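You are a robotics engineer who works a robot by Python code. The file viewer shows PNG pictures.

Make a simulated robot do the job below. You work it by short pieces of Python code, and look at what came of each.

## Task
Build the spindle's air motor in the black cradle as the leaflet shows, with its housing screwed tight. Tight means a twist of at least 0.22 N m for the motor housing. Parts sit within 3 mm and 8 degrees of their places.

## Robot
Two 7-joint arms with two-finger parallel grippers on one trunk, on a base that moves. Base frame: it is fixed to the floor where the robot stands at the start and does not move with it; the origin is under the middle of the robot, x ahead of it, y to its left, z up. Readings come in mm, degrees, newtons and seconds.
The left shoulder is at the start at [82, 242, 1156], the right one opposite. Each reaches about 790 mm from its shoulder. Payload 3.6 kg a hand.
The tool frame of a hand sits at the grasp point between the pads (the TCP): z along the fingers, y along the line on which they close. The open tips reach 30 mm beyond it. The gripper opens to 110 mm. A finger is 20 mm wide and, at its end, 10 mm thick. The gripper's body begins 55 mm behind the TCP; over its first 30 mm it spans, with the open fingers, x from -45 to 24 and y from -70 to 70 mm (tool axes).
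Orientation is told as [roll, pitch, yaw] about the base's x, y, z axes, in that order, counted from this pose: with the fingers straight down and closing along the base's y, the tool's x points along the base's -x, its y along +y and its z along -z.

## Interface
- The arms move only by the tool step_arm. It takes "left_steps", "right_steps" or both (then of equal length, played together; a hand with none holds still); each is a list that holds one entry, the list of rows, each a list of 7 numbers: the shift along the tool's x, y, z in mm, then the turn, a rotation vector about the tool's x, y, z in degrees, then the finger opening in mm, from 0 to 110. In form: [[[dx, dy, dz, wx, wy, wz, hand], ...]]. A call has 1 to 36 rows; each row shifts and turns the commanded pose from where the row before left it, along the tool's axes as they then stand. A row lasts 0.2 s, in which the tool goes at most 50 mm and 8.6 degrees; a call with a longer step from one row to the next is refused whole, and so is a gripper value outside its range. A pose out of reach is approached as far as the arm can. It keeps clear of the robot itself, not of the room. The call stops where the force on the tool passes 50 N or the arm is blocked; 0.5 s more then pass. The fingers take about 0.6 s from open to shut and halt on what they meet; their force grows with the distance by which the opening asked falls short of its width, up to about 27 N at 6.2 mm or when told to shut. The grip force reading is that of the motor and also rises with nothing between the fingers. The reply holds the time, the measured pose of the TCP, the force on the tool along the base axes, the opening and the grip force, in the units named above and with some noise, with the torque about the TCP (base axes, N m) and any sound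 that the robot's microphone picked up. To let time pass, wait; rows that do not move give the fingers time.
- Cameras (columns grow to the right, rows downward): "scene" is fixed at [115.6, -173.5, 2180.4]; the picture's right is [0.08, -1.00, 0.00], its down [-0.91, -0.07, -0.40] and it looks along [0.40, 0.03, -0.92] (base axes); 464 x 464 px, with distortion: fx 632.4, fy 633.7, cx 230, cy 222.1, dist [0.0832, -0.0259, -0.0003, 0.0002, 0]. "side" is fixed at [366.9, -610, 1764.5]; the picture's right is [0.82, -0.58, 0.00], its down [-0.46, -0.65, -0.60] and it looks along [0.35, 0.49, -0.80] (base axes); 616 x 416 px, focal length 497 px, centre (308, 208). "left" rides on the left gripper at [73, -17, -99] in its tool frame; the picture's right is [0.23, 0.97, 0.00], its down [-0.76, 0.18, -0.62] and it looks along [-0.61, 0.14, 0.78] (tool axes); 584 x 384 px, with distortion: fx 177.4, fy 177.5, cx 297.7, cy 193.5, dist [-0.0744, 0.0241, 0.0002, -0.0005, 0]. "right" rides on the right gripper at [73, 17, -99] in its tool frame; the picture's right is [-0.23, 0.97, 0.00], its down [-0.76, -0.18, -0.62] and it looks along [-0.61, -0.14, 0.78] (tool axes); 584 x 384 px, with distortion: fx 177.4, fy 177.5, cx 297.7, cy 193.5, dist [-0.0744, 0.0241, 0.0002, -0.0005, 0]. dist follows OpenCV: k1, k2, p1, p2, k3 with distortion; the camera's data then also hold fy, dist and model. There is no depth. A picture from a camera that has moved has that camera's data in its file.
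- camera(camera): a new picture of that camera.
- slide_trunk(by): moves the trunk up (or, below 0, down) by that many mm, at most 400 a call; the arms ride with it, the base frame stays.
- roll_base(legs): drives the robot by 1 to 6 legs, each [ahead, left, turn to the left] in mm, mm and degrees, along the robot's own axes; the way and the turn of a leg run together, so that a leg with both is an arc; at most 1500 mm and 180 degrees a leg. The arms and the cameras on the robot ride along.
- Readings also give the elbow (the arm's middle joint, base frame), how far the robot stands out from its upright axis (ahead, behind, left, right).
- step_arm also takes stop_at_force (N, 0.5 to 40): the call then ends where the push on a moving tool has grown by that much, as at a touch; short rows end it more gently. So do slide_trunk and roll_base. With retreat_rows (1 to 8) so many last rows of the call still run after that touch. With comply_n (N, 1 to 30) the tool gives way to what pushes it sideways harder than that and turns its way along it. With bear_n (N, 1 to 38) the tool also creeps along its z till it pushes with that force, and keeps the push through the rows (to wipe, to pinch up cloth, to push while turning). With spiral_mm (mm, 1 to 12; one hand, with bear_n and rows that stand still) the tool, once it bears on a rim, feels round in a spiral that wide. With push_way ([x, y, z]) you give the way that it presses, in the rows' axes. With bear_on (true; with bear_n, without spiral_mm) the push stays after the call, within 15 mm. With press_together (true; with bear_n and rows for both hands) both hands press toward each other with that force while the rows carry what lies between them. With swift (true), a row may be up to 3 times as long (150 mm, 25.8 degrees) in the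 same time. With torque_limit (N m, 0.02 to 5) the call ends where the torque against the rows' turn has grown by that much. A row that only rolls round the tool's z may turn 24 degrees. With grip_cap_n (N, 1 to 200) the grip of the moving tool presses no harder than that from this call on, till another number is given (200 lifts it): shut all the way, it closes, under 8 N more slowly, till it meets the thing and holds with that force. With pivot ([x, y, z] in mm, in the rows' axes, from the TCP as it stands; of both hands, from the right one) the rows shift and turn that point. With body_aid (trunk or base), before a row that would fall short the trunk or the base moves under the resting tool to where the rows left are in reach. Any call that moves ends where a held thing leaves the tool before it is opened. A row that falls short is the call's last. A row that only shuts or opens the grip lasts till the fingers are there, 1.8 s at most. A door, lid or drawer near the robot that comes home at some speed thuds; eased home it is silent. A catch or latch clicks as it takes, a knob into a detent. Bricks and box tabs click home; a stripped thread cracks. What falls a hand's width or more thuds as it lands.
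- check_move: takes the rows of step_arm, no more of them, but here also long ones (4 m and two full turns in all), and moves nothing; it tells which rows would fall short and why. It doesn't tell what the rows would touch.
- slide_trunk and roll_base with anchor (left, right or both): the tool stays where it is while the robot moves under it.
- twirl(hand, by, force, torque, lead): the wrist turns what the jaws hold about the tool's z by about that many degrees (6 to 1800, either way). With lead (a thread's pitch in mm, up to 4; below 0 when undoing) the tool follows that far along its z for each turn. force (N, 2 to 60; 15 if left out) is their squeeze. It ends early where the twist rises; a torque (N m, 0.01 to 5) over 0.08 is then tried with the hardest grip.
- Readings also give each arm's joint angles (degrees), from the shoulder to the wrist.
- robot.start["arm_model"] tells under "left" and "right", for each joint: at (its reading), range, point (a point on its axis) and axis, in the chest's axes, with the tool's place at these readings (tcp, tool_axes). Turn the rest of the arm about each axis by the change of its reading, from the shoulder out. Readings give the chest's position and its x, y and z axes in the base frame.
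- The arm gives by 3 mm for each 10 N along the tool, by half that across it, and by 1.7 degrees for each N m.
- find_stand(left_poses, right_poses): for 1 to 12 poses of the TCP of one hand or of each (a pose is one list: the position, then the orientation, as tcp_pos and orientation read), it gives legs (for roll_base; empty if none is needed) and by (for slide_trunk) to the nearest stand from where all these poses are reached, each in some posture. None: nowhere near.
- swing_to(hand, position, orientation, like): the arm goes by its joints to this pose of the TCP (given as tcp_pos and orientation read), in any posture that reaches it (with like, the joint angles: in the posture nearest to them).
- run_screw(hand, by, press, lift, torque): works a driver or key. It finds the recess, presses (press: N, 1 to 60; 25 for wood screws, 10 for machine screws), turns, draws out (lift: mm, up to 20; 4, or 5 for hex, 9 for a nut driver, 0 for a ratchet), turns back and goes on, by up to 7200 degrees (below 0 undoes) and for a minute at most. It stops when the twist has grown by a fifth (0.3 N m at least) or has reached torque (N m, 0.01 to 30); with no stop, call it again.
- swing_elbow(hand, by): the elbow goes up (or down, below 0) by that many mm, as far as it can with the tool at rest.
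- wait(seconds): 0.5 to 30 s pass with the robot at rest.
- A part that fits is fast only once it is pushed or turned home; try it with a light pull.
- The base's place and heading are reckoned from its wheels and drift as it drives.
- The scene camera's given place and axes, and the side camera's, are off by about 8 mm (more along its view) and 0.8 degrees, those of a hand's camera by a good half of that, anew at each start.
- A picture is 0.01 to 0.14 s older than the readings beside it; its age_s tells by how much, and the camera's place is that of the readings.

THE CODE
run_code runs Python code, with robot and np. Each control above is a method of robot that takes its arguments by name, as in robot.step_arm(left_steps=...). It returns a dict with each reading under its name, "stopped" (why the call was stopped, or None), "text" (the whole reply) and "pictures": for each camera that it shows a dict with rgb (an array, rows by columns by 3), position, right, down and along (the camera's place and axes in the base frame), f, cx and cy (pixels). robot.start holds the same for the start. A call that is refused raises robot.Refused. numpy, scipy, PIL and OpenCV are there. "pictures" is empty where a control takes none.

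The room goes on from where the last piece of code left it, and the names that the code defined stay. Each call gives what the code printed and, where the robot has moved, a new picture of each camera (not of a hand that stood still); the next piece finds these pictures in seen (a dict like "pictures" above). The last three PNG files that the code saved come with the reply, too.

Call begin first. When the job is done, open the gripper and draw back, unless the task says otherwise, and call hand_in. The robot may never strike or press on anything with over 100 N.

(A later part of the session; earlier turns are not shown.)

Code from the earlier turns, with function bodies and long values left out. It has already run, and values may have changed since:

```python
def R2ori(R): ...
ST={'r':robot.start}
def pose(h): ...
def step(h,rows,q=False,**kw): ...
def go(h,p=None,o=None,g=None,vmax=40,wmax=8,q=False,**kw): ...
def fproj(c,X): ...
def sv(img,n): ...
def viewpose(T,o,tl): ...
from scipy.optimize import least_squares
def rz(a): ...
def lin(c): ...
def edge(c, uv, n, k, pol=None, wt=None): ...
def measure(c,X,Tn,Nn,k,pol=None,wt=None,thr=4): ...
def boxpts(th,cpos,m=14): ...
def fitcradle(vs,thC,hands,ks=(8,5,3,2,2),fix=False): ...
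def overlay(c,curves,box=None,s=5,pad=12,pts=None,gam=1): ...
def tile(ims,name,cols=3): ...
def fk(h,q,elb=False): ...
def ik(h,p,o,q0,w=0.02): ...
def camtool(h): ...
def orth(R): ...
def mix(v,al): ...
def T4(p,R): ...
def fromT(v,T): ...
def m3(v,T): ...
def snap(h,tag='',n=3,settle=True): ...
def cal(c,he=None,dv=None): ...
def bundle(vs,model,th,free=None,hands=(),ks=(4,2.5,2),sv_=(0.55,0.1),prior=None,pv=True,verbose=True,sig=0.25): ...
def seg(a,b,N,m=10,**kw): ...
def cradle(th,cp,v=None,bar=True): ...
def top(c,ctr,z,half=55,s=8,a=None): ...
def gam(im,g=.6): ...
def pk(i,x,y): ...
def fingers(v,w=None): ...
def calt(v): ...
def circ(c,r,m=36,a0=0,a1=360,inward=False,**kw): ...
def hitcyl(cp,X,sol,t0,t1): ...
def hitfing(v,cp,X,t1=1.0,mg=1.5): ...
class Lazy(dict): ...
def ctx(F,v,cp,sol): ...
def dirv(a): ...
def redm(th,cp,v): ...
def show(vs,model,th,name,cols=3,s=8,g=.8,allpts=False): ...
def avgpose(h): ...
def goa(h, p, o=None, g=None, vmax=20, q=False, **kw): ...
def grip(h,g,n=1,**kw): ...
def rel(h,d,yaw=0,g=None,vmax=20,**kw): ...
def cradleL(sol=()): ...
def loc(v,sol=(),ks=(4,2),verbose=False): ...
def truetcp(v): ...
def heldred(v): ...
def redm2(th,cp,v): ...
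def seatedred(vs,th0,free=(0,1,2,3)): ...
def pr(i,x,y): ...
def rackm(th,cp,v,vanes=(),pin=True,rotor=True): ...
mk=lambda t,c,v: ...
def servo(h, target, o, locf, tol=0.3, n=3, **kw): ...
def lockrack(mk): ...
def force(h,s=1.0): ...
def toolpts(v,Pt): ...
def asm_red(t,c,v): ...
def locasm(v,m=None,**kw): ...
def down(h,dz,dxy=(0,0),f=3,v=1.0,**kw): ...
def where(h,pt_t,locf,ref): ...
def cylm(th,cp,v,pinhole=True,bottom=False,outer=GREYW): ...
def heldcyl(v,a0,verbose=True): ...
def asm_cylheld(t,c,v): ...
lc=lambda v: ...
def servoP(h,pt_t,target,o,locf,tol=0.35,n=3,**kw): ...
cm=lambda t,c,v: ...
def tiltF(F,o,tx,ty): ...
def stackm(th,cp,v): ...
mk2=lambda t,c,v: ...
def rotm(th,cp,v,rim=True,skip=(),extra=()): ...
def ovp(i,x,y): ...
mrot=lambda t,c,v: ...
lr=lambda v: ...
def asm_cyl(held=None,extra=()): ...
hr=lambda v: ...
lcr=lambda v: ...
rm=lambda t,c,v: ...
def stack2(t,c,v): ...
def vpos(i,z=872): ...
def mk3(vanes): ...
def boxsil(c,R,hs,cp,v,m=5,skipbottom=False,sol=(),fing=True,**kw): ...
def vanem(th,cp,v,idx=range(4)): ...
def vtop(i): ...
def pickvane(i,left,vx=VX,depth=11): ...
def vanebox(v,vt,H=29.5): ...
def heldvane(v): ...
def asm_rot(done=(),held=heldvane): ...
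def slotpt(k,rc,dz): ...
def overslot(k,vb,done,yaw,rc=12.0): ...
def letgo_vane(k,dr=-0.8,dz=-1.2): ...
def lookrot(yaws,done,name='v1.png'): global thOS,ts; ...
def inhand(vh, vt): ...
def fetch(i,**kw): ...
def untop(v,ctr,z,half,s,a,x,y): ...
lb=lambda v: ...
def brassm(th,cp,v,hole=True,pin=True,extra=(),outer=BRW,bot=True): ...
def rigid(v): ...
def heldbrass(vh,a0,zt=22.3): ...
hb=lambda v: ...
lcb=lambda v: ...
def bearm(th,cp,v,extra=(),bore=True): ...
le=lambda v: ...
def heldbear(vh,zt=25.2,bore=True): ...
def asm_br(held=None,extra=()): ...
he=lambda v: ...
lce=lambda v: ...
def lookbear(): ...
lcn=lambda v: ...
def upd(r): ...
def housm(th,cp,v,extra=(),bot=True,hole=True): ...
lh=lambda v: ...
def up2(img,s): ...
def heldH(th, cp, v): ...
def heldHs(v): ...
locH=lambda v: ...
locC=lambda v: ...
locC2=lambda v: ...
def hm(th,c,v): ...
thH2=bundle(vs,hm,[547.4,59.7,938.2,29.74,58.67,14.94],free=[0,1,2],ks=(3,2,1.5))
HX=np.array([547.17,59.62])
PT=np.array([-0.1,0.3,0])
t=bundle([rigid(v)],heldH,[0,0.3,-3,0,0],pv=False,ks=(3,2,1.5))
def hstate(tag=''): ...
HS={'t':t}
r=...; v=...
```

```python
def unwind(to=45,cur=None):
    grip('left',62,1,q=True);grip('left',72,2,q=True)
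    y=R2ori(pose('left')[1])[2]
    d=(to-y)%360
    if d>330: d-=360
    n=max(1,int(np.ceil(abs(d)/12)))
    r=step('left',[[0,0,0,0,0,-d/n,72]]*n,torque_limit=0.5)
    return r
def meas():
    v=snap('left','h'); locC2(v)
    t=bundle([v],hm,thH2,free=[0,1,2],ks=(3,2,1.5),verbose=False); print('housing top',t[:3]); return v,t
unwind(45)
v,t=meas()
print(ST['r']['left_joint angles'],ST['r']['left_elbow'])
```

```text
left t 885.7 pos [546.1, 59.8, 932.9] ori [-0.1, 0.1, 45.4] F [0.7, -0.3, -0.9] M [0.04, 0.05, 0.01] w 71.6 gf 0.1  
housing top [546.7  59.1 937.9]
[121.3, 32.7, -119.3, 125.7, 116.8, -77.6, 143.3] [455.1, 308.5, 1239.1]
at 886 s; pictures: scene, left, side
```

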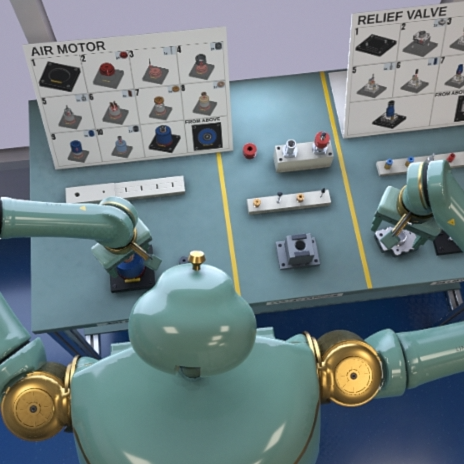

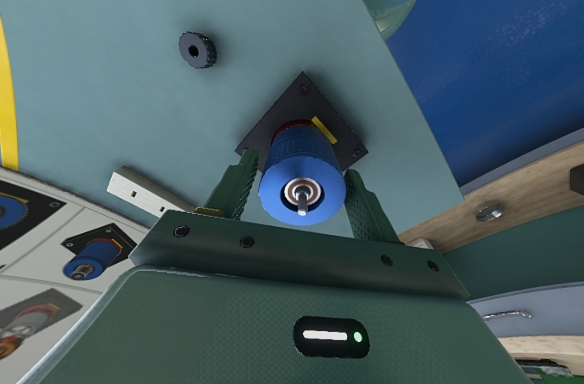

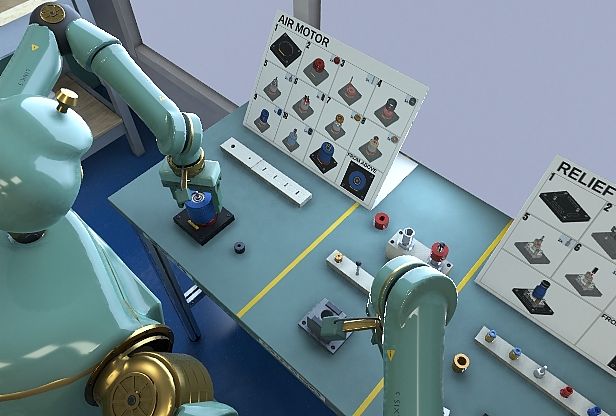

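```python
def regrip(c=None):
    c=HX if c is None else c
    v=snap('left','h'); locC2(v); p,R=truetcp(v)
    e=np.r_[c,0]-(p+R@PT); print('  offset before grip',e[:2],'z',p[2])
    if np.abs(e[:2]).max()>0.45:
        servoP('left',PT,[c[0],c[1],p[2]],[0,0,R2ori(R)[2]],locC2,tol=0.3,n=4)
    grip('left',63,q=True); grip('left',0,2,q=True)
regrip(); v=hstate('start')
for i in range(3):
    r=step('left',[[0,0,0,0,0,4,0]]*22,bear_n=6,torque_limit=0.18); print(r['stopped'])
    v=hstate()
    if r['stopped']: break
```

```text
offset before grip [ 0.55 -0.06] z 932.3456868914144
  err [ 0.55 -0.06 -0.  ] [0.07 0.09 0.01]
  err [-0.64 -0.03 -0.14] [0.04 0.06 0.03]
  err [0.07 0.11 0.21] [0.06 0.05 0.02]
start yaw 45.1 top centre [  0.01  -0.35 937.51] tilt [-0.3   0.09] in hand [ 0.05  0.2  -5.38] F [-1.42, 0.66, 1.78] M [0.01, -0.01, 0.01] j7 143.1
left t 895.7 pos [547.4, 59.7, 931.6] ori [-0.2, 0.0, -42.6] F [-2.3, 1.5, 6.4] M [-0.02, 0.06, 0.03] w 58.8 gf 27.0  
None
 yaw -42.7 top centre [ -0.24  -0.15 937.54] tilt [-0.12 -0.55] in hand [ 0.4   0.36 -5.5 ] F [-2.1, 0.86, 6.27] M [0.02, 0.09, 0.03] j7 60.4
left t 900.9 pos [547.2, 59.6, 931.4] ori [-0.1, -0.1, -130.4] F [-1.3, 1.3, 6.1] M [0.0, 0.01, 0.05] w 58.8 gf 27.6  
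None
 yaw -130.6 top centre [  0.28   0.27 937.22] tilt [-0.53 -0.64] in hand [ 0.8   0.17 -5.48] F [-1.42, 1.1, 7.0] M [-0.01, 0.03, 0.06] j7 -22.6
left t 906.2 pos [547.9, 58.7, 931.1] ori [0.0, 0.0, 141.2] F [-1.9, 0.8, 6.1] M [0.03, 0.05, 0.05] w 58.8 gf 27.1  
None
 yaw 141.1 top centre [  0.61  -0.51 936.77] tilt [-0.78  0.22] in hand [ 0.72  0.04 -5.46] F [-1.22, 1.25, 6.22] M [0.0, 0.03, 0.04] j7 -105.5
at 907 s; pictures: scene, left, side
```

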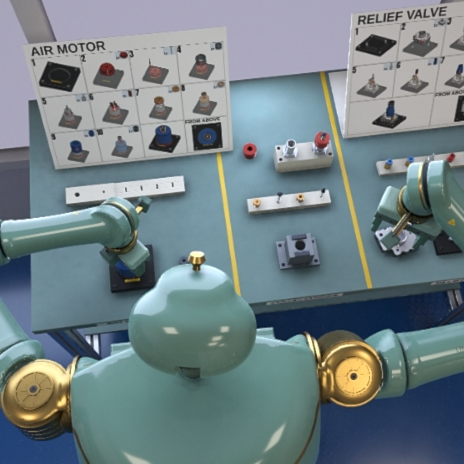

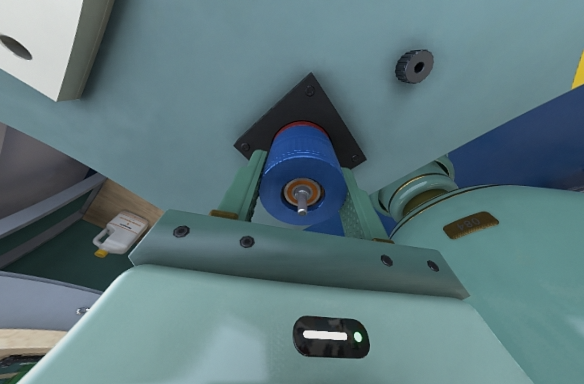

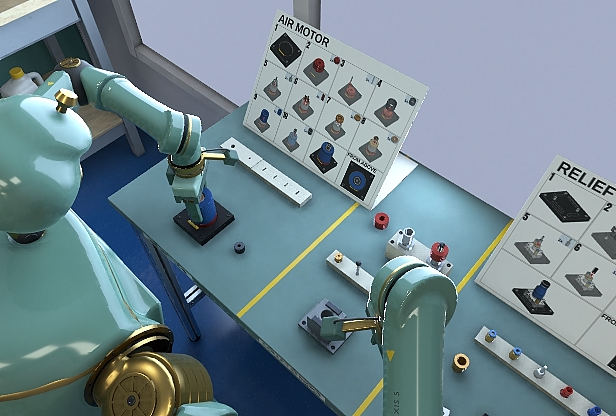

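```python
def stroke(bear=5,tl=0.18,w=4):
    unwind(45); v,t=meas()
    regrip(); v=hstate('start')
    for i in range(2):
        r=step('left',[[0,0,0,0,0,w,0]]*33,bear_n=bear,torque_limit=tl); 
        v=hstate()
        if r['stopped']: break
    return r
for k in range(2):
    r=stroke()
    if r['stopped']: break
```

```text
left t 913.3 pos [547.3, 59.4, 928.2] ori [0.2, 0.1, 45.7] F [0.0, 0.6, -0.9] M [0.04, 0.01, 0.03] w 71.7 gf 0.0  
housing top [547.11  59.01 936.93]
  offset before grip [0.1  0.36] z 929.0144826374404
start yaw 45.2 top centre [  0.09  -0.39 936.75] tilt [-0.12 -0.02] in hand [-0.16  0.23 -7.81] F [-1.27, 0.31, 1.19] M [-0.01, 0.02, -0.02] j7 142.1
left t 923.2 pos [547.2, 59.9, 927.2] ori [0.1, 0.2, -86.4] F [-0.4, 1.5, 6.1] M [-0.01, 0.04, 0.01] w 59.2 gf 27.0  
 yaw -86.8 top centre [  0.02  -0.21 936.11] tilt [-0.12 -0.59] in hand [ 0.34  0.32 -7.83] F [-0.73, 0.96, 6.31] M [0.02, 0.06, 0.04] j7 18.0
left t 930.6 pos [547.2, 59.1, 927.7] ori [0.0, 0.1, 141.4] F [1.0, -0.4, 6.5] M [-0.01, 0.09, 0.03] w 59.2 gf 27.1  
 yaw 141.3 top centre [  0.13  -0.72 936.07] tilt [-0.54  0.27] in hand [ 0.37  0.06 -7.83] F [0.78, 0.14, 5.94] M [0.0, 0.03, 0.06] j7 -106.6
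left t 937.9 pos [545.7, 58.7, 927.2] ori [0.0, 0.0, 45.3] F [0.4, 0.5, 0.6] M [-0.03, 0.02, 0.02] w 72.2 gf 0.1  
housing top [546.75  58.98 936.13]
  offset before grip [0.5  0.66] z 926.3994896664302
  err [ 0.5   0.65 -0.01] [-0.07  0.1  -0.02]
  err [0.52 0.64 0.  ] [-0.06  0.1  -0.02]
  err [-0.04 -0.38  0.38] [-0.03  0.08  0.05]
  err [-0.04 -0.36  0.36] [-0.03  0.08  0.03]
start yaw 45.1 top centre [ -0.11  -0.55 936.13] tilt [-0.08  0.21] in hand [ 1.16  0.23 -9.93] F [-0.96, 0.45, 0.92] M [0.02, 0.12, -0.01] j7 141.3
left t 950.6 pos [545.8, 57.8, 925.2] ori [-0.3, -0.1, -86.7] F [-2.2, -2.1, 6.1] M [0.14, -0.18, 0.07] w 59.2 gf 27.3  
 yaw -87.3 top centre [ -0.57   0.23 935.41] tilt [-0.19 -0.59] in hand [ 1.49  0.27 -9.94] F [-1.31, -2.46, 5.47] M [0.16, -0.04, 0.04] j7 17.4
left t 958.0 pos [545.6, 59.9, 924.3] ori [0.1, 0.0, 141.2] F [-4.3, 1.4, 3.4] M [0.06, 0.0, 0.15] w 59.2 gf 27.0  
 yaw 141.1 top centre [  0.29  -0.43 935.16] tilt [-0.63  0.33] in hand [ 1.51  0.1  -9.98] F [-4.38, 0.99, 3.01] M [0.05, 0.04, 0.06] j7 -107.3
at 959 s; pictures: scene, left, side
```

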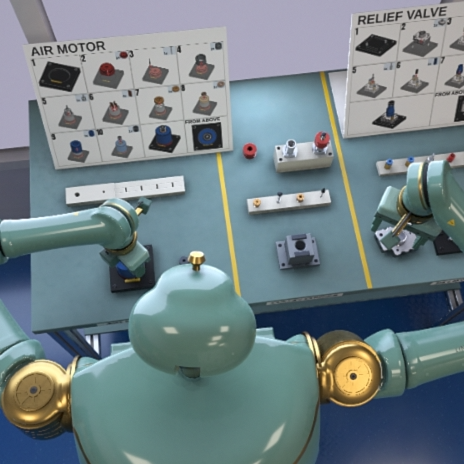

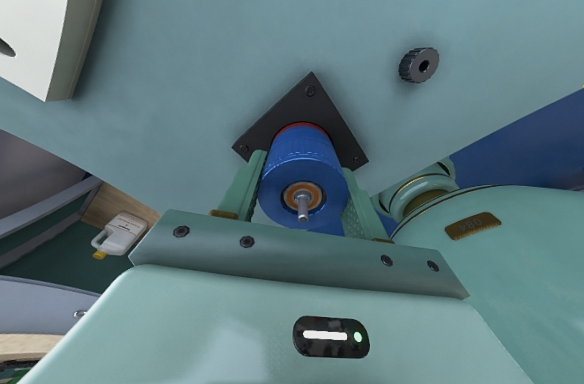

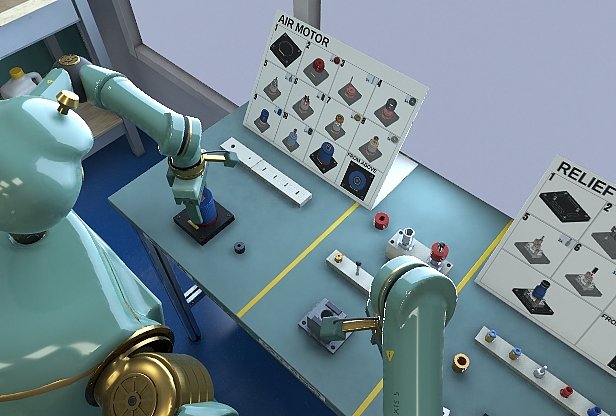

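```python
HX=np.array([547.2,59.4])
def regrip(z=930):
    for k in range(3):
        servoP('left',PT,[HX[0],HX[1],z],[0,0,45],locC2,tol=0.35,n=4)
        grip('left',63,q=True); grip('left',0,2,q=True)
        HS['t']=np.array([0,0.3,-5,0,0.]); v=hstate('start')
        F=np.array(ST['r']['left_mean force'])
        if abs(HS['t'][0])<0.6 and np.linalg.norm(F[:2])<2.5: return
        grip('left',62,1,q=True);grip('left',72,2,q=True)
    grip('left',63,q=True); grip('left',0,2,q=True)
def stroke(bear=4,tl=0.18,w=4):
    unwind(45); v,t=meas()
    regrip(t[2]-5)
    for i in range(2):
        r=step('left',[[0,0,0,0,0,w,0]]*33,bear_n=bear,torque_limit=tl); 
        v=hstate()
        if r['stopped']: break
    return r
r=stroke()
```

```text
left t 965.5 pos [547.2, 60.1, 923.2] ori [0.1, 0.2, 45.1] F [-0.2, -0.2, -0.3] M [-0.02, -0.01, -0.02] w 72.1 gf 0.1  
housing top [546.89  59.   935.67]
  err [-1.04 -0.6   7.37] [ 0.15 -0.36  0.09]
  err [ 0.76  0.05 -0.1 ] [ 0.15 -0.34  0.1 ]
  err [ 0.22 -1.06 -0.04] [0.17 0.16 0.14]
  err [ 0.16  0.29 -0.25] [0.13 0.16 0.13]
start yaw 45.5 top centre [ -0.11  -0.02 935.44] tilt [-0.15  0.03] in hand [-0.63  0.19 -4.45] F [-1.83, 0.61, 0.89] M [0.0, -0.02, 0.0] j7 140.9
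  err [ 0.39  0.48 -0.13] [ 0.17 -0.01 -0.46]
  err [-0.46 -0.32 -0.29] [-0.29 -0.06  0.06]
  err [-0.02 -0.46  0.16] [ 0.19 -0.1   0.05]
  err [-0.12 -0.38  0.17] [ 0.15 -0.14  0.06]
start yaw 44.9 top centre [ -0.33  -0.06 935.29] tilt [-0.16  0.03] in hand [-0.04  0.11 -4.69] F [-1.57, -0.33, -0.27] M [0.02, 0.0, 0.0] j7 140.8
left t 979.4 pos [547.1, 61.2, 930.1] ori [-0.3, -0.3, 36.5] F [-1.9, -1.7, 1.7] M [0.01, 0.01, -0.13] w 58.3 gf 27.0 STOP stopped in row 3 (left hand): the torque grew by the amount asked; the commanded pose is now the measured one
 yaw 36.6 top centre [ -0.26   0.08 935.29] tilt [-0.04 -0.03] in hand [ 0.03  0.18 -4.77] F [-1.91, -1.2, 1.52] M [-0.02, 0.04, -0.11] j7 132.9
at 980 s; pictures: scene, left, side
```

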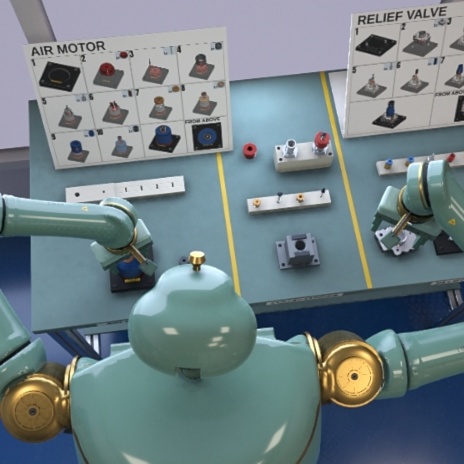

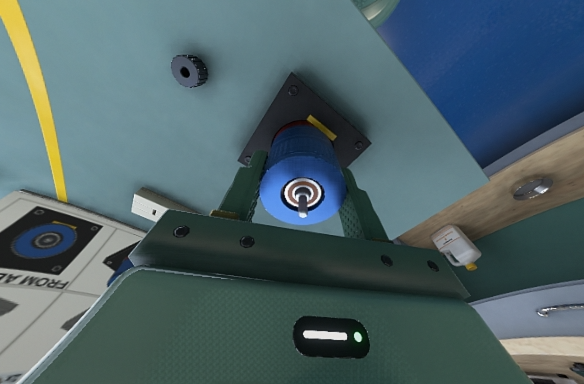

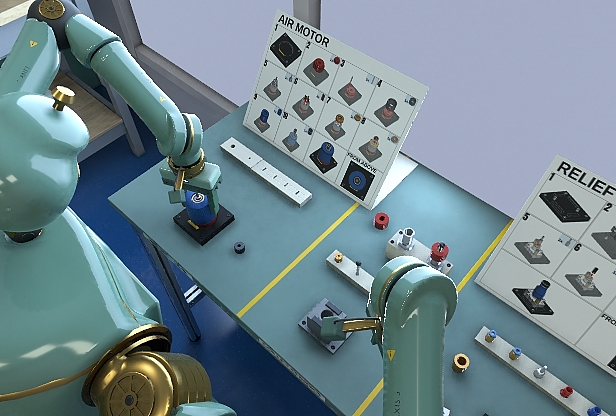

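```python
def rd(n=3):
    Ms=[];ys=[]
    for i in range(n):
        r=upd(robot.wait(seconds=0.5)); Ms.append(r['left_moment']); ys.append(r['left_orientation'][2])
    M=np.mean(Ms,0); print('  M',M.round(3),'yaw %.2f'%np.mean(ys),'F',r['left_mean force'],'w',r['left_gripper_width'],'j7',r['left_joint angles'][6]); return M[2]
m=rd()
for i in range(14):
    r=step('left',[[0,0,0,0,0,0.075,0]]*2,q=True)
    m=rd()
    if m>0.30 or r['stopped']: break
```

```text
M [ 0.    0.   -0.06] yaw 36.63 F [-1.5, -0.9, 0.92] w 58.3 j7 132.9
  M [ 0.01 -0.01 -0.04] yaw 36.70 F [-1.61, -0.47, 1.0] w 58.3 j7 133.0
  M [ 0.01 -0.   -0.02] yaw 36.70 F [-1.44, -0.22, 1.38] w 58.3 j7 133.0
  M [ 0.01 -0.02  0.07] yaw 36.33 F [-2.05, 0.27, 1.07] w 58.3 j7 132.6
  M [ 0.01 -0.01  0.01] yaw 36.30 F [-1.8, 0.54, 1.02] w 58.3 j7 132.6
  M [ 0.03 -0.03  0.02] yaw 36.20 F [-1.96, 0.75, 1.3] w 58.3 j7 132.6
  M [0.01 0.   0.03] yaw 36.20 F [-1.64, 0.63, 1.17] w 58.3 j7 132.6
  M [-0.02 -0.03  0.04] yaw 35.83 F [-1.04, -0.02, 0.96] w 58.3 j7 132.2
  M [ 0.   -0.01  0.02] yaw 35.80 F [-0.89, 0.21, 1.04] w 58.3 j7 132.1
  M [-0.01 -0.04  0.01] yaw 35.70 F [2.13, -0.17, 1.64] w 58.3 j7 132.3
  M [ 0.   -0.    0.13] yaw 35.47 F [-1.02, 0.31, 1.15] w 58.3 j7 131.8
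  M [0.01 0.01 0.08] yaw 35.40 F [-1.2, 0.11, 1.28] w 58.3 j7 131.8
  M [-0.02  0.    0.08] yaw 35.40 F [-0.97, 0.1, 0.97] w 58.3 j7 131.8
  M [ 0.02 -0.01  0.17] yaw 35.20 F [-2.1, 0.45, 0.77] w 58.3 j7 131.5
  M [0.   0.   0.13] yaw 35.10 F [-1.91, 0.25, 1.42] w 58.3 j7 131.5
at 1010 s; pictures: scene, side
```

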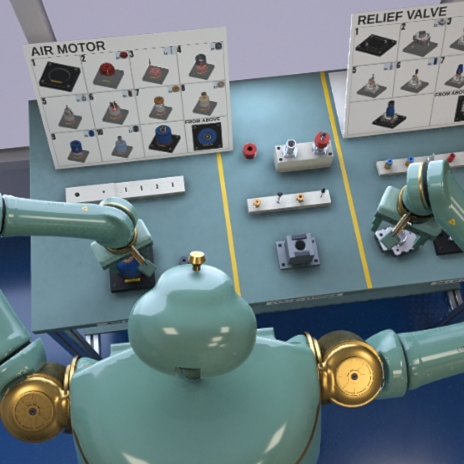

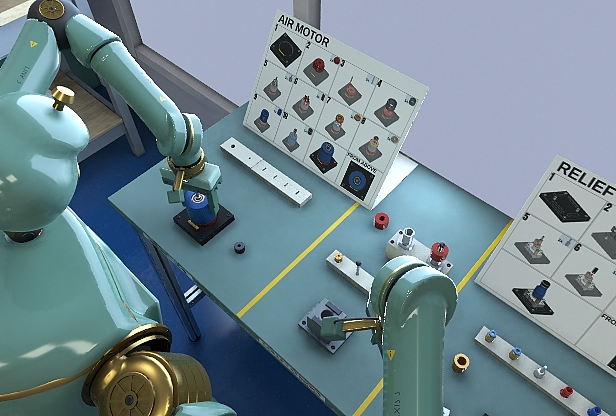

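```python
va=snap('left','t0')
for i in range(14):
    r=step('left',[[0,0,0,0,0,0.15,0]]*2,q=True); print(r['left_moment'],end='')
    m=rd(2)
    if m>0.30 or r['stopped']: break
vb=snap('left','t1')
tile([up2(x['rgb'][90:240,230:380],6) for x in (va,vb)],'a.png',2)
```

```text
[-0.03, 0.02, 0.21]  M [ 0.01 -0.01  0.18] yaw 34.80 F [-1.69, 0.02, 1.16] w 58.3 j7 131.3
[0.01, 0.03, 0.22]  M [-0.01 -0.05  0.18] yaw 34.75 F [1.46, 0.43, 1.31] w 58.3 j7 131.3
[-0.01, 0.03, 0.19]  M [-0.01 -0.01  0.21] yaw 34.50 F [-1.33, 0.3, 1.34] w 58.3 j7 130.9
[-0.02, -0.05, 0.2]  M [0.01 0.01 0.2 ] yaw 34.20 F [1.76, 0.46, 3.73] w 58.3 j7 130.8
[0.04, 0.02, 0.22]  M [0.02 0.03 0.25] yaw 33.60 F [1.67, 0.9, 3.77] w 58.3 j7 130.2
[0.02, 0.0, 0.24]  M [0.02 0.03 0.21] yaw 33.60 F [1.57, 0.78, 3.22] w 58.3 j7 130.2
[-0.02, 0.03, 0.27]  M [0.01 0.03 0.25] yaw 33.00 F [1.4, 1.0, 3.98] w 58.3 j7 129.7
[-0.03, 0.03, 0.23]  M [-0.01  0.03  0.2 ] yaw 33.00 F [1.41, 0.92, 3.9] w 58.3 j7 129.7
[-0.02, 0.0, 0.23]  M [ 0.   -0.01  0.22] yaw 32.40 F [1.73, 0.72, 4.13] w 58.3 j7 129.1
[-0.02, 0.03, 0.25]  M [-0.02  0.01  0.24] yaw 32.40 F [1.9, 1.18, 3.17] w 58.3 j7 129.1
[0.0, 0.07, 0.21]  M [-0.01  0.02  0.26] yaw 31.80 F [1.61, 0.44, 3.66] w 58.3 j7 128.6
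[0.02, 0.02, 0.25]  M [-0.02  0.03  0.25] yaw 31.80 F [1.36, 1.04, 3.56] w 58.3 j7 128.5
[-0.03, -0.03, 0.28]  M [-0.01  0.02  0.23] yaw 31.20 F [2.44, 0.49, 1.35] w 58.3 j7 128.0
[0.0, 0.01, 0.22]  M [ 0.01 -0.01  0.27] yaw 31.20 F [2.39, 0.61, 1.26] w 58.3 j7 128.0
at 1033 s; pictures: scene, left, side, a.png
```

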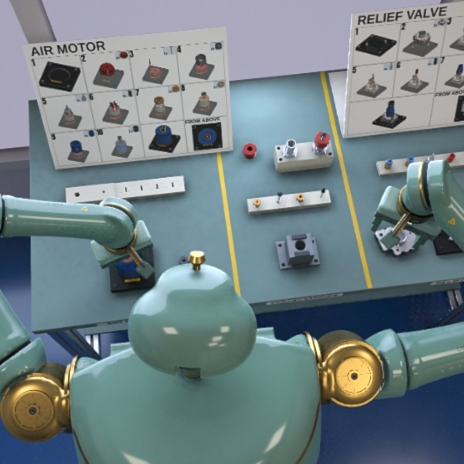

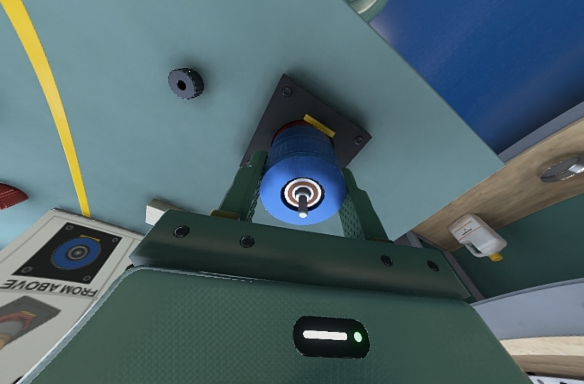

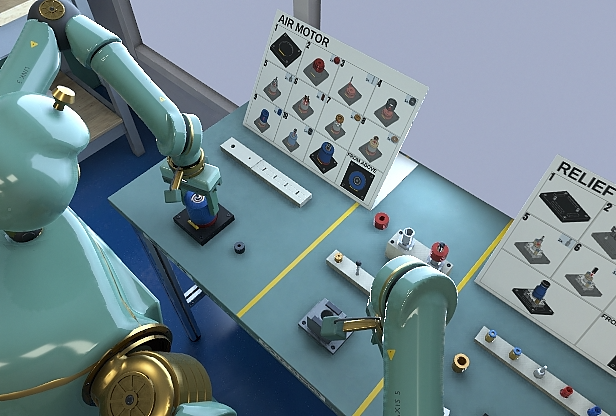

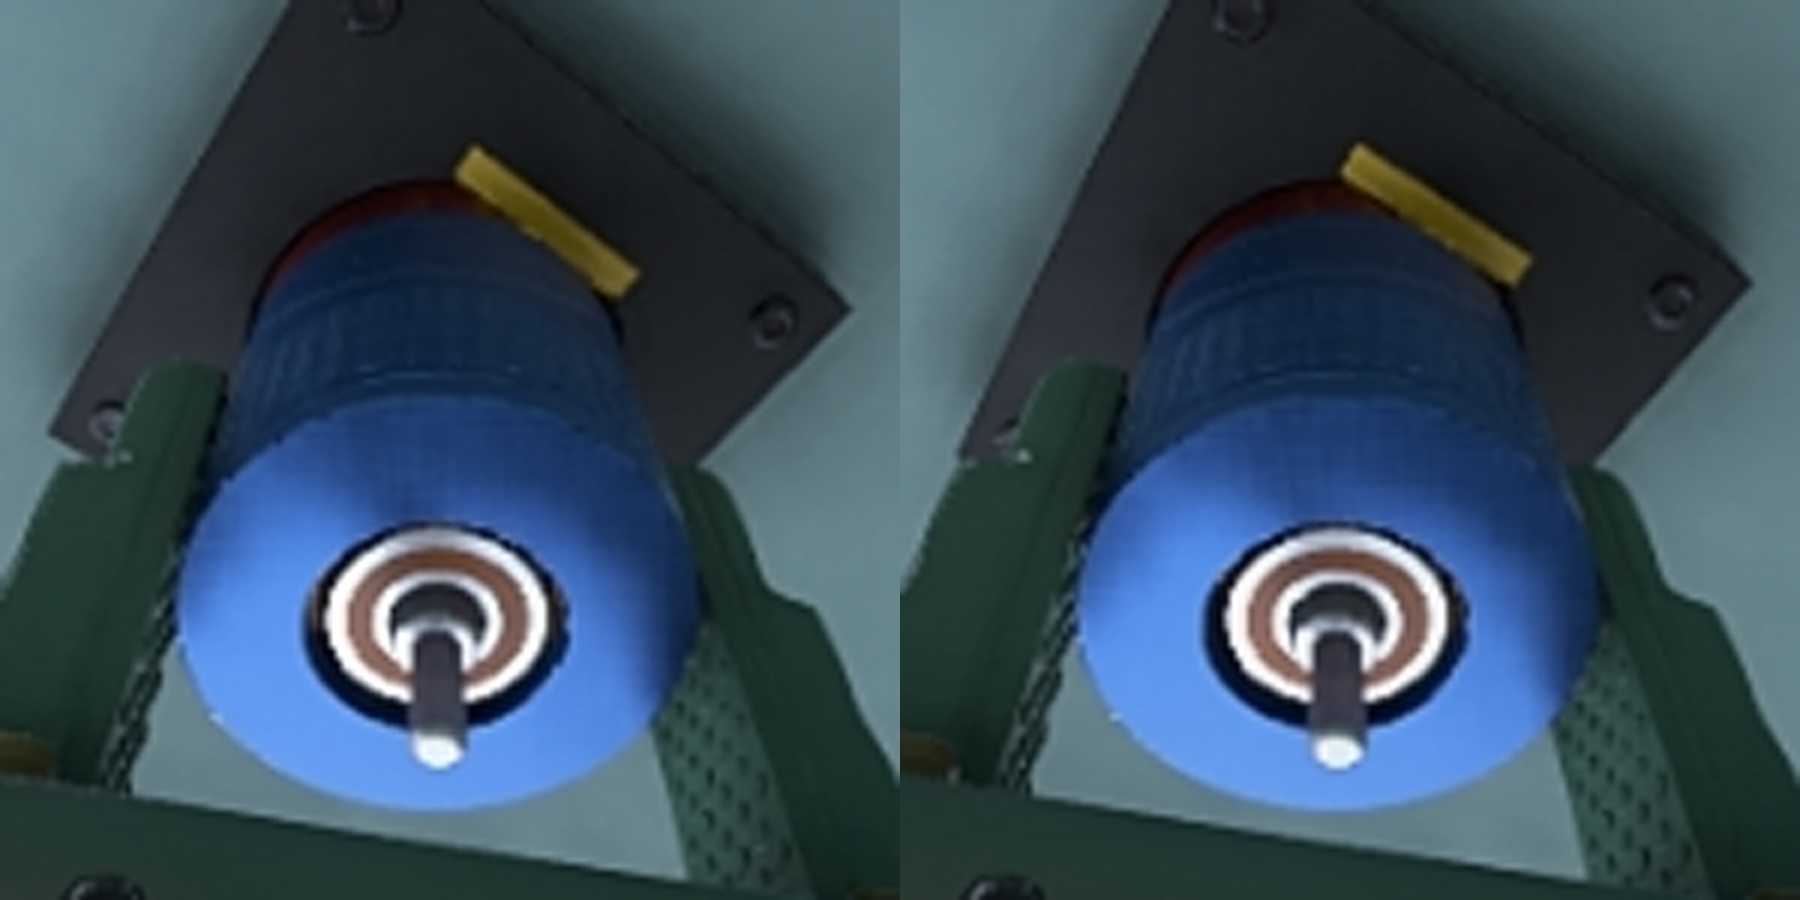

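```python
for i in range(12):
    r=step('left',[[0,0,0,0,0,0.3,0]]*2,q=True); print(r['left_moment'],end='')
    m=rd(3)
    if m>0.315 or r['stopped']: break
m=rd(6)
vc=hstate()
```

```text
[0.05, 0.01, 0.25]  M [-0.01  0.01  0.28] yaw 30.60 F [-0.26, 0.67, 4.24] w 58.3 j7 127.3
[-0.01, -0.01, 0.27]  M [0.01 0.01 0.26] yaw 30.10 F [-1.73, 0.51, 1.04] w 58.3 j7 126.7
[-0.01, -0.01, 0.26]  M [ 0.   -0.01  0.26] yaw 29.50 F [0.83, 2.83, 1.14] w 58.3 j7 126.4
[-0.03, -0.02, 0.28]  M [-0.01 -0.02  0.28] yaw 29.10 F [2.07, 0.37, 1.39] w 58.3 j7 125.9
[0.02, -0.01, 0.33]  M [ 0.01 -0.01  0.3 ] yaw 28.00 F [1.83, 0.68, 4.25] w 58.3 j7 125.0
[0.0, 0.0, 0.33]  M [ 0.02 -0.01  0.33] yaw 27.60 F [2.31, 1.1, 4.39] w 58.3 j7 124.6
  M [ 0.   -0.    0.28] yaw 27.60 F [2.1, 1.28, 4.52] w 58.3 j7 124.5
 yaw 27.6 top centre [  0.16   0.15 935.18] tilt [0.03 0.02] in hand [-0.    0.25 -4.79] F [1.59, 0.82, 4.33] M [-0.03, 0.02, 0.28] j7 124.5
at 1049 s; pictures: scene, left, side
```

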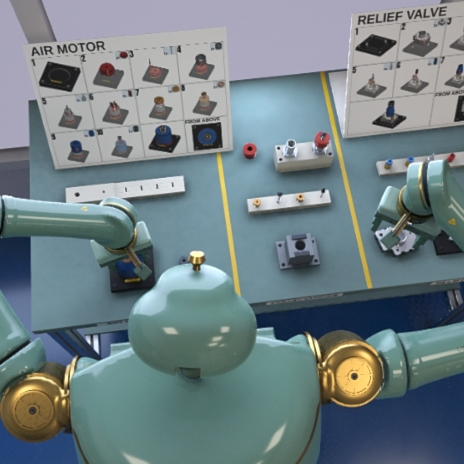

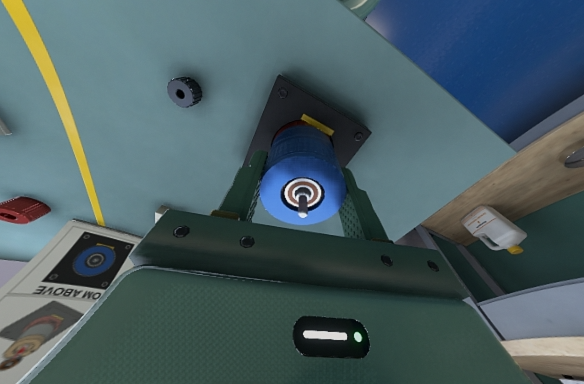

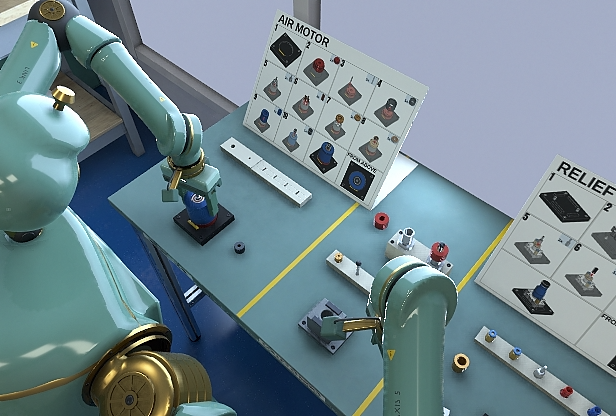

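```python
for i in range(3):
    r=step('left',[[0,0,0,0,0,0.3,0]]*2,q=True); print(r['left_moment'],end='')
    m=rd(3)
    if m>0.34 or r['stopped']: break
grip('left',62,1);grip('left',74,2)
rd(3)
p,R=pose('left')
go('left',[p[0],p[1],1000],None,vmax=15)
v,t=meas()
```

```text
[0.02, -0.01, 0.31]  M [0.01 0.01 0.3 ] yaw 27.00 F [2.7, 0.92, 4.5] w 58.3 j7 124.1
[0.0, -0.01, 0.32]  M [-0.01 -0.02  0.31] yaw 26.73 F [2.33, -0.23, 1.97] w 58.3 j7 123.7
[-0.02, 0.0, 0.34]  M [ 0.   -0.02  0.35] yaw 25.87 F [2.2, 0.44, 1.69] w 58.3 j7 123.0
left t 1056.1 pos [546.8, 61.2, 930.2] ori [-0.1, -0.1, 25.5] F [0.4, 0.2, -0.8] M [0.03, 0.01, -0.02] w 62.6 gf 0.0   left_mean force=[0.28, 0.2, 0.38] right_mean force=[-0.02, -0.03, -0.15]
left t 1056.8 pos [546.9, 59.5, 929.9] ori [-0.1, -0.1, 25.5] F [-0.1, -0.4, 0.9] M [-0.01, -0.01, -0.02] w 74.2 gf 0.1   left_mean force=[-0.23, 0.08, 0.05] right_mean force=[0.0, -0.02, -0.23]
  M [-0.01 -0.01 -0.01] yaw 25.50 F [0.03, 0.29, -0.01] w 74.2 j7 122.5
left t 1059.7 pos [546.1, 59.1, 998.9] ori [-0.1, -0.4, 25.5] F [-0.7, 0.5, -0.5] M [-0.03, 0.0, -0.02] w 74.2 gf 0.0  
housing top [546.99  59.15 935.45]
at 1060 s; pictures: scene, left, side
```

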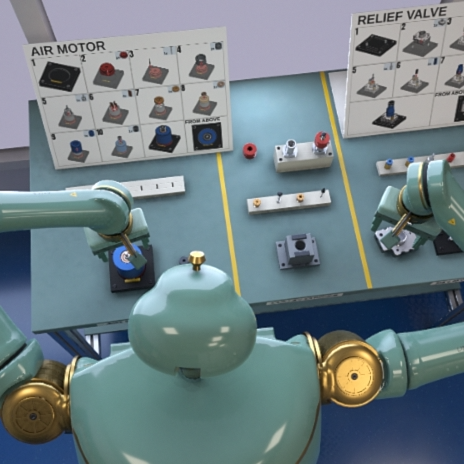

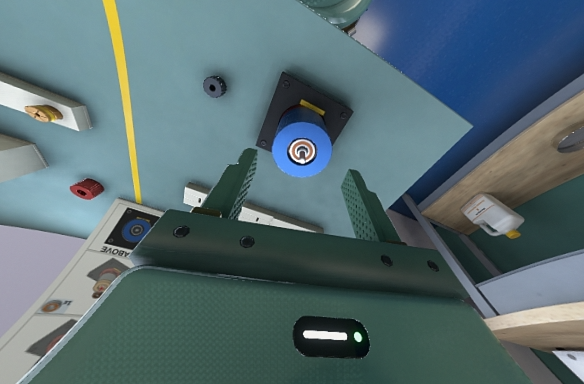

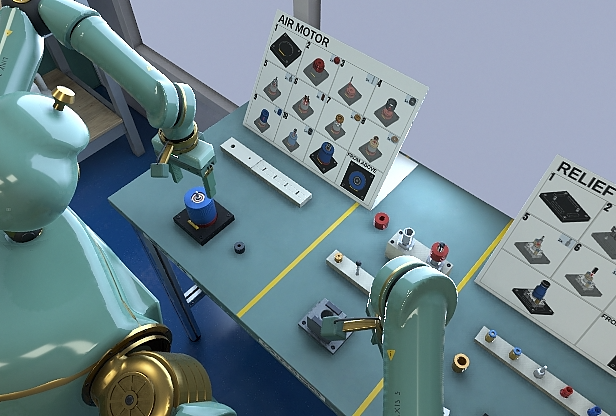

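```python
vsS=[]
for y in (25,-45,-115):
    go('left',viewpose([547,59.5,952],[0,0,y],[0,0,22]),[0,0,y],vmax=15,wmax=8,q=True)
    v=snap('left','sh'); locC2(v); vsS.append(v)
ims=[]
for v in vsS:
    c=cal(v); u=fproj(c,np.array([[547,59.5,945.]]))[0].astype(int)
    ims.append(up2(v['rgb'][u[1]-32:u[1]+32,u[0]-32:u[0]+32],10))
tile(ims,'a.png',3)
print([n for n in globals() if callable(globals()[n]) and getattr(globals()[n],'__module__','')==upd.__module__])
```

```text
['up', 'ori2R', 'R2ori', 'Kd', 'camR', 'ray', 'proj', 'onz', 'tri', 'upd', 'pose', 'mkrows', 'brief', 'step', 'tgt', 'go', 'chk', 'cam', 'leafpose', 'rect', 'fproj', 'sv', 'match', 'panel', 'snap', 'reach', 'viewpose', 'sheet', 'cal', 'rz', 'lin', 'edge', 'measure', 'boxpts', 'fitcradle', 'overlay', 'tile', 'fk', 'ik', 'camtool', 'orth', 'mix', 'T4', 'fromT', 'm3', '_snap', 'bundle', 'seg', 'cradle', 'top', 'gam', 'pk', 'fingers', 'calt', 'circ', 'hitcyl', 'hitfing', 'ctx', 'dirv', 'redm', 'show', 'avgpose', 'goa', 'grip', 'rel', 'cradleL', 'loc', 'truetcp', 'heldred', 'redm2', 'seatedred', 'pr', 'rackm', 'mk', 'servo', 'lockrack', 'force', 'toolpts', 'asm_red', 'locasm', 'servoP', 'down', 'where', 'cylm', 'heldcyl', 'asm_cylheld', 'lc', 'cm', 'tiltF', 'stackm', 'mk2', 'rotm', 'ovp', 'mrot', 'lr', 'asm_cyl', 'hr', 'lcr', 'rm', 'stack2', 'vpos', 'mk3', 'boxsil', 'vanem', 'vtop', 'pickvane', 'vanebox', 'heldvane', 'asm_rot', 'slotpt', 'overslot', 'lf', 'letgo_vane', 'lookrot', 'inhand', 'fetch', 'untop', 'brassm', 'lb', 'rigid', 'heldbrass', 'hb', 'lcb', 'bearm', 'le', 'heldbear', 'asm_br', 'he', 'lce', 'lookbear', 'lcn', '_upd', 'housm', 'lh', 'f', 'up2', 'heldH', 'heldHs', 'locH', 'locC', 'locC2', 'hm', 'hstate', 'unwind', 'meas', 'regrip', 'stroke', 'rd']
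at 1067 s; pictures: scene, left, side, a.png
```

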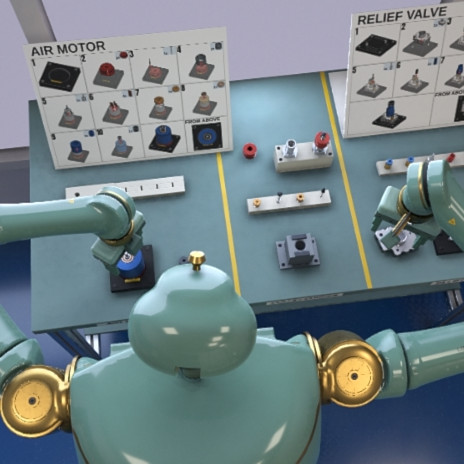

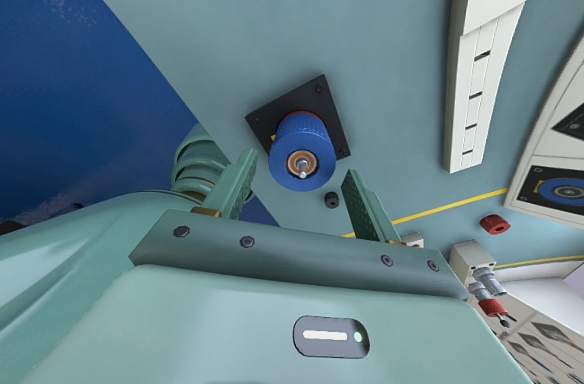

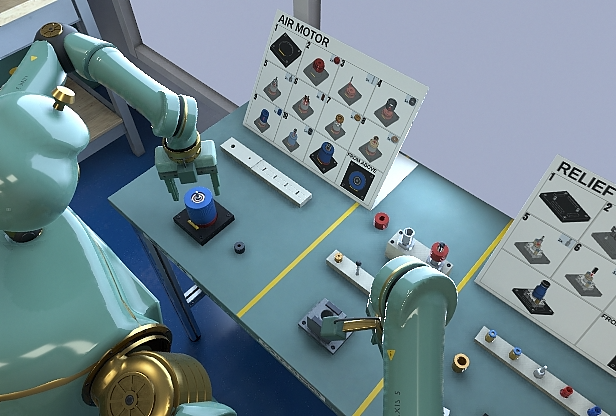

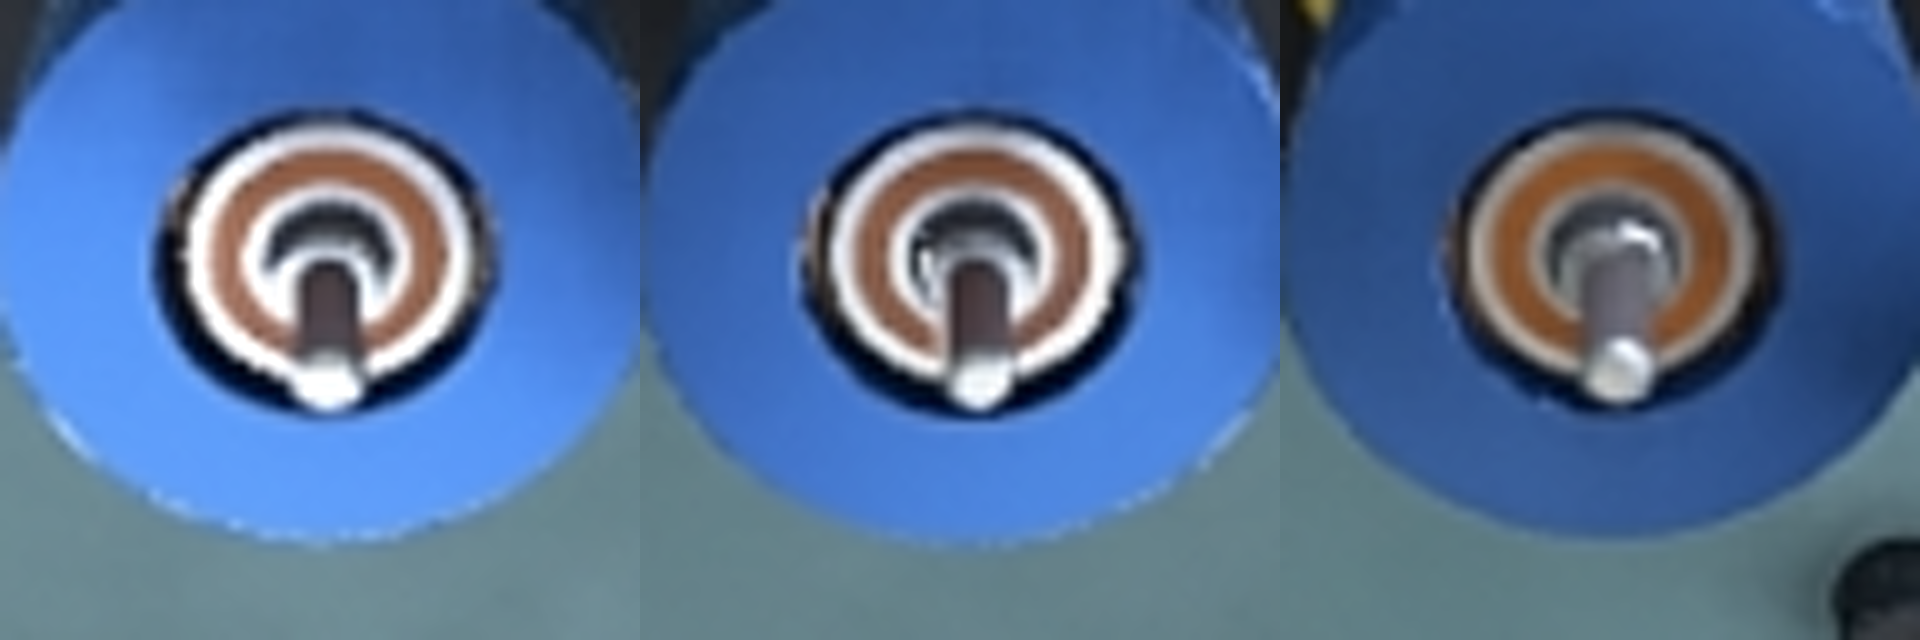

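```python
thH3=bundle(vsS,hm,[547,59.4,935.3,29.74,58.67,14.94],free=[0,1,2],ks=(3,2,1.5))
obs=[]
for v,q in zip(vsS,[(328,385),(339,385),(337,373)]):
    c=cal(v); u=fproj(c,np.array([[547,59.5,945.]]))[0].astype(int)
    px=np.array([u[0]-32+(q[0]+.5)/10-.5,u[1]-32+(q[1]+.5)/10-.5]); obs.append((c,px))
s=least_squares(lambda X:np.concatenate([fproj(c,X[None])[0]-px for c,px in obs]),[547,59.5,952.]); print(s.x,s.fun)
def orm(th,cp,v):
    o=np.array(th[:3]); sol=[(th[0],th[1],4,930,954),(th[0],th[1],5.5,930,937)]
    return ctx([circ(o,th[3],40,wt=[-.5,0,1.],thr=8,k=1.5),circ(o,th[4],30,wt=[-.5,0,1.],thr=8,k=1.2)],v,cp,sol)
tb=bundle(vsS,orm,[547.2,59.8,932.8,11,7.6],pv=False,ks=(2,1.5,1))
show(vsS,orm,tb,'a.png',3,14)
```

```text
th [547.24  59.47 935.17  29.74  58.67  14.94] 
 +- [0.1  0.09 0.14]
med|res| px [(0.12, 102), (0.06, 123), (0.07, 126)]
[547.36  59.62 952.7 ] [-0.02  0.12 -0.15 -0.05  0.01 -0.07]
th [547.1   59.68 933.37  10.51   7.6 ] 
 +- [0.04 0.03 0.08 0.02 0.  ]
med|res| px [(0.06, 35), (0.04, 34), (0.05, 34)]
at 1067 s; pictures: a.png
```

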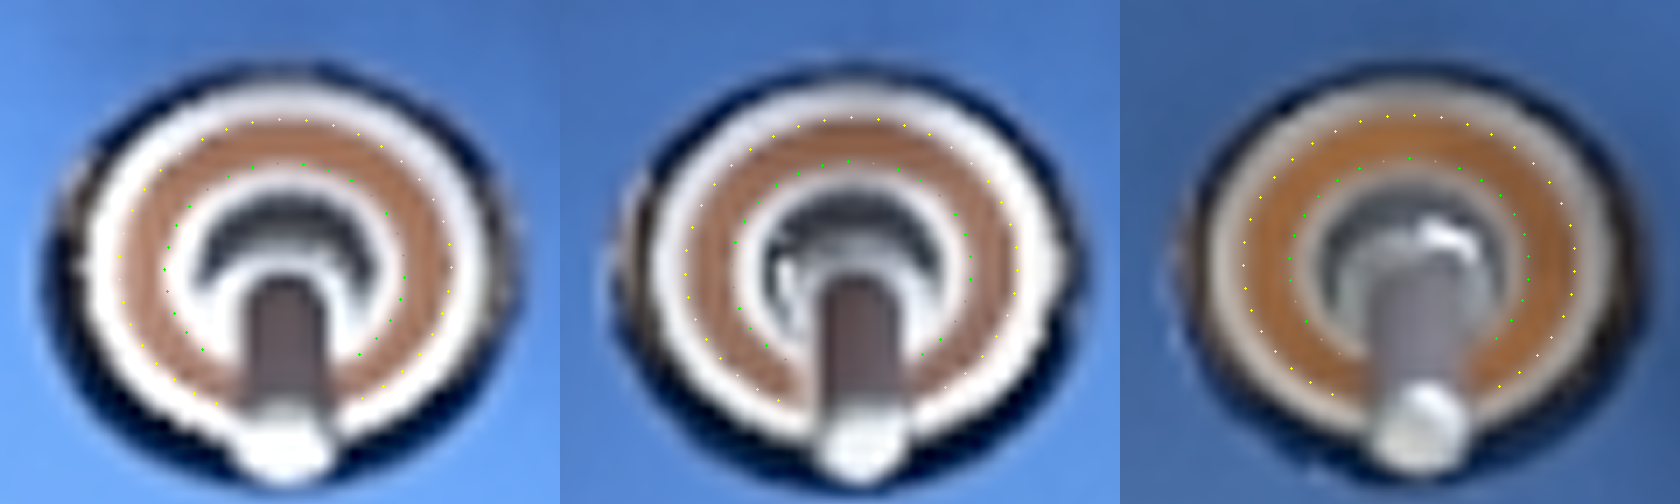

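```python
SX=np.array([547.27,59.64])
p,R=pose('left')
go('left',[p[0],p[1],1010],None,vmax=20,q=True)
go('left',[581,-48,1010],[0,0,-100],vmax=25,q=True)
vsP=[]
for y,z in ((-100,925),(-35,915),(25,925)):
    go('left',[581,-48,z],[0,0,y],vmax=20,g=60)
    v=snap('left','pn'); vsP.append(v)
ims=[]
for v in vsP:
    c=cal(v); u=fproj(c,np.array([[581,-48,860.]]))[0].astype(int)
    ims.append(gam(up2(v['rgb'][u[1]-30:u[1]+30,u[0]-30:u[0]+30],10),.7))
tile(ims,'a.png',3)
```

```text
left t 1070.7 pos [581.4, -48.6, 922.8] ori [-0.2, 0.1, -99.8] F [0.0, -0.1, -0.5] M [0.01, -0.02, 0.02] w 60.3 gf 0.0  
left t 1073.4 pos [580.8, -47.5, 916.7] ori [0.0, -0.3, -35.3] F [-0.3, -0.6, -0.1] M [0.0, -0.01, 0.0] w 60.3 gf 0.0  
left t 1076.0 pos [580.4, -47.6, 923.8] ori [0.2, 0.3, 25.4] F [0.1, -0.8, 0.6] M [0.01, -0.04, 0.03] w 60.3 gf 0.0
at 1076 s; pictures: scene, left, side, a.png
```

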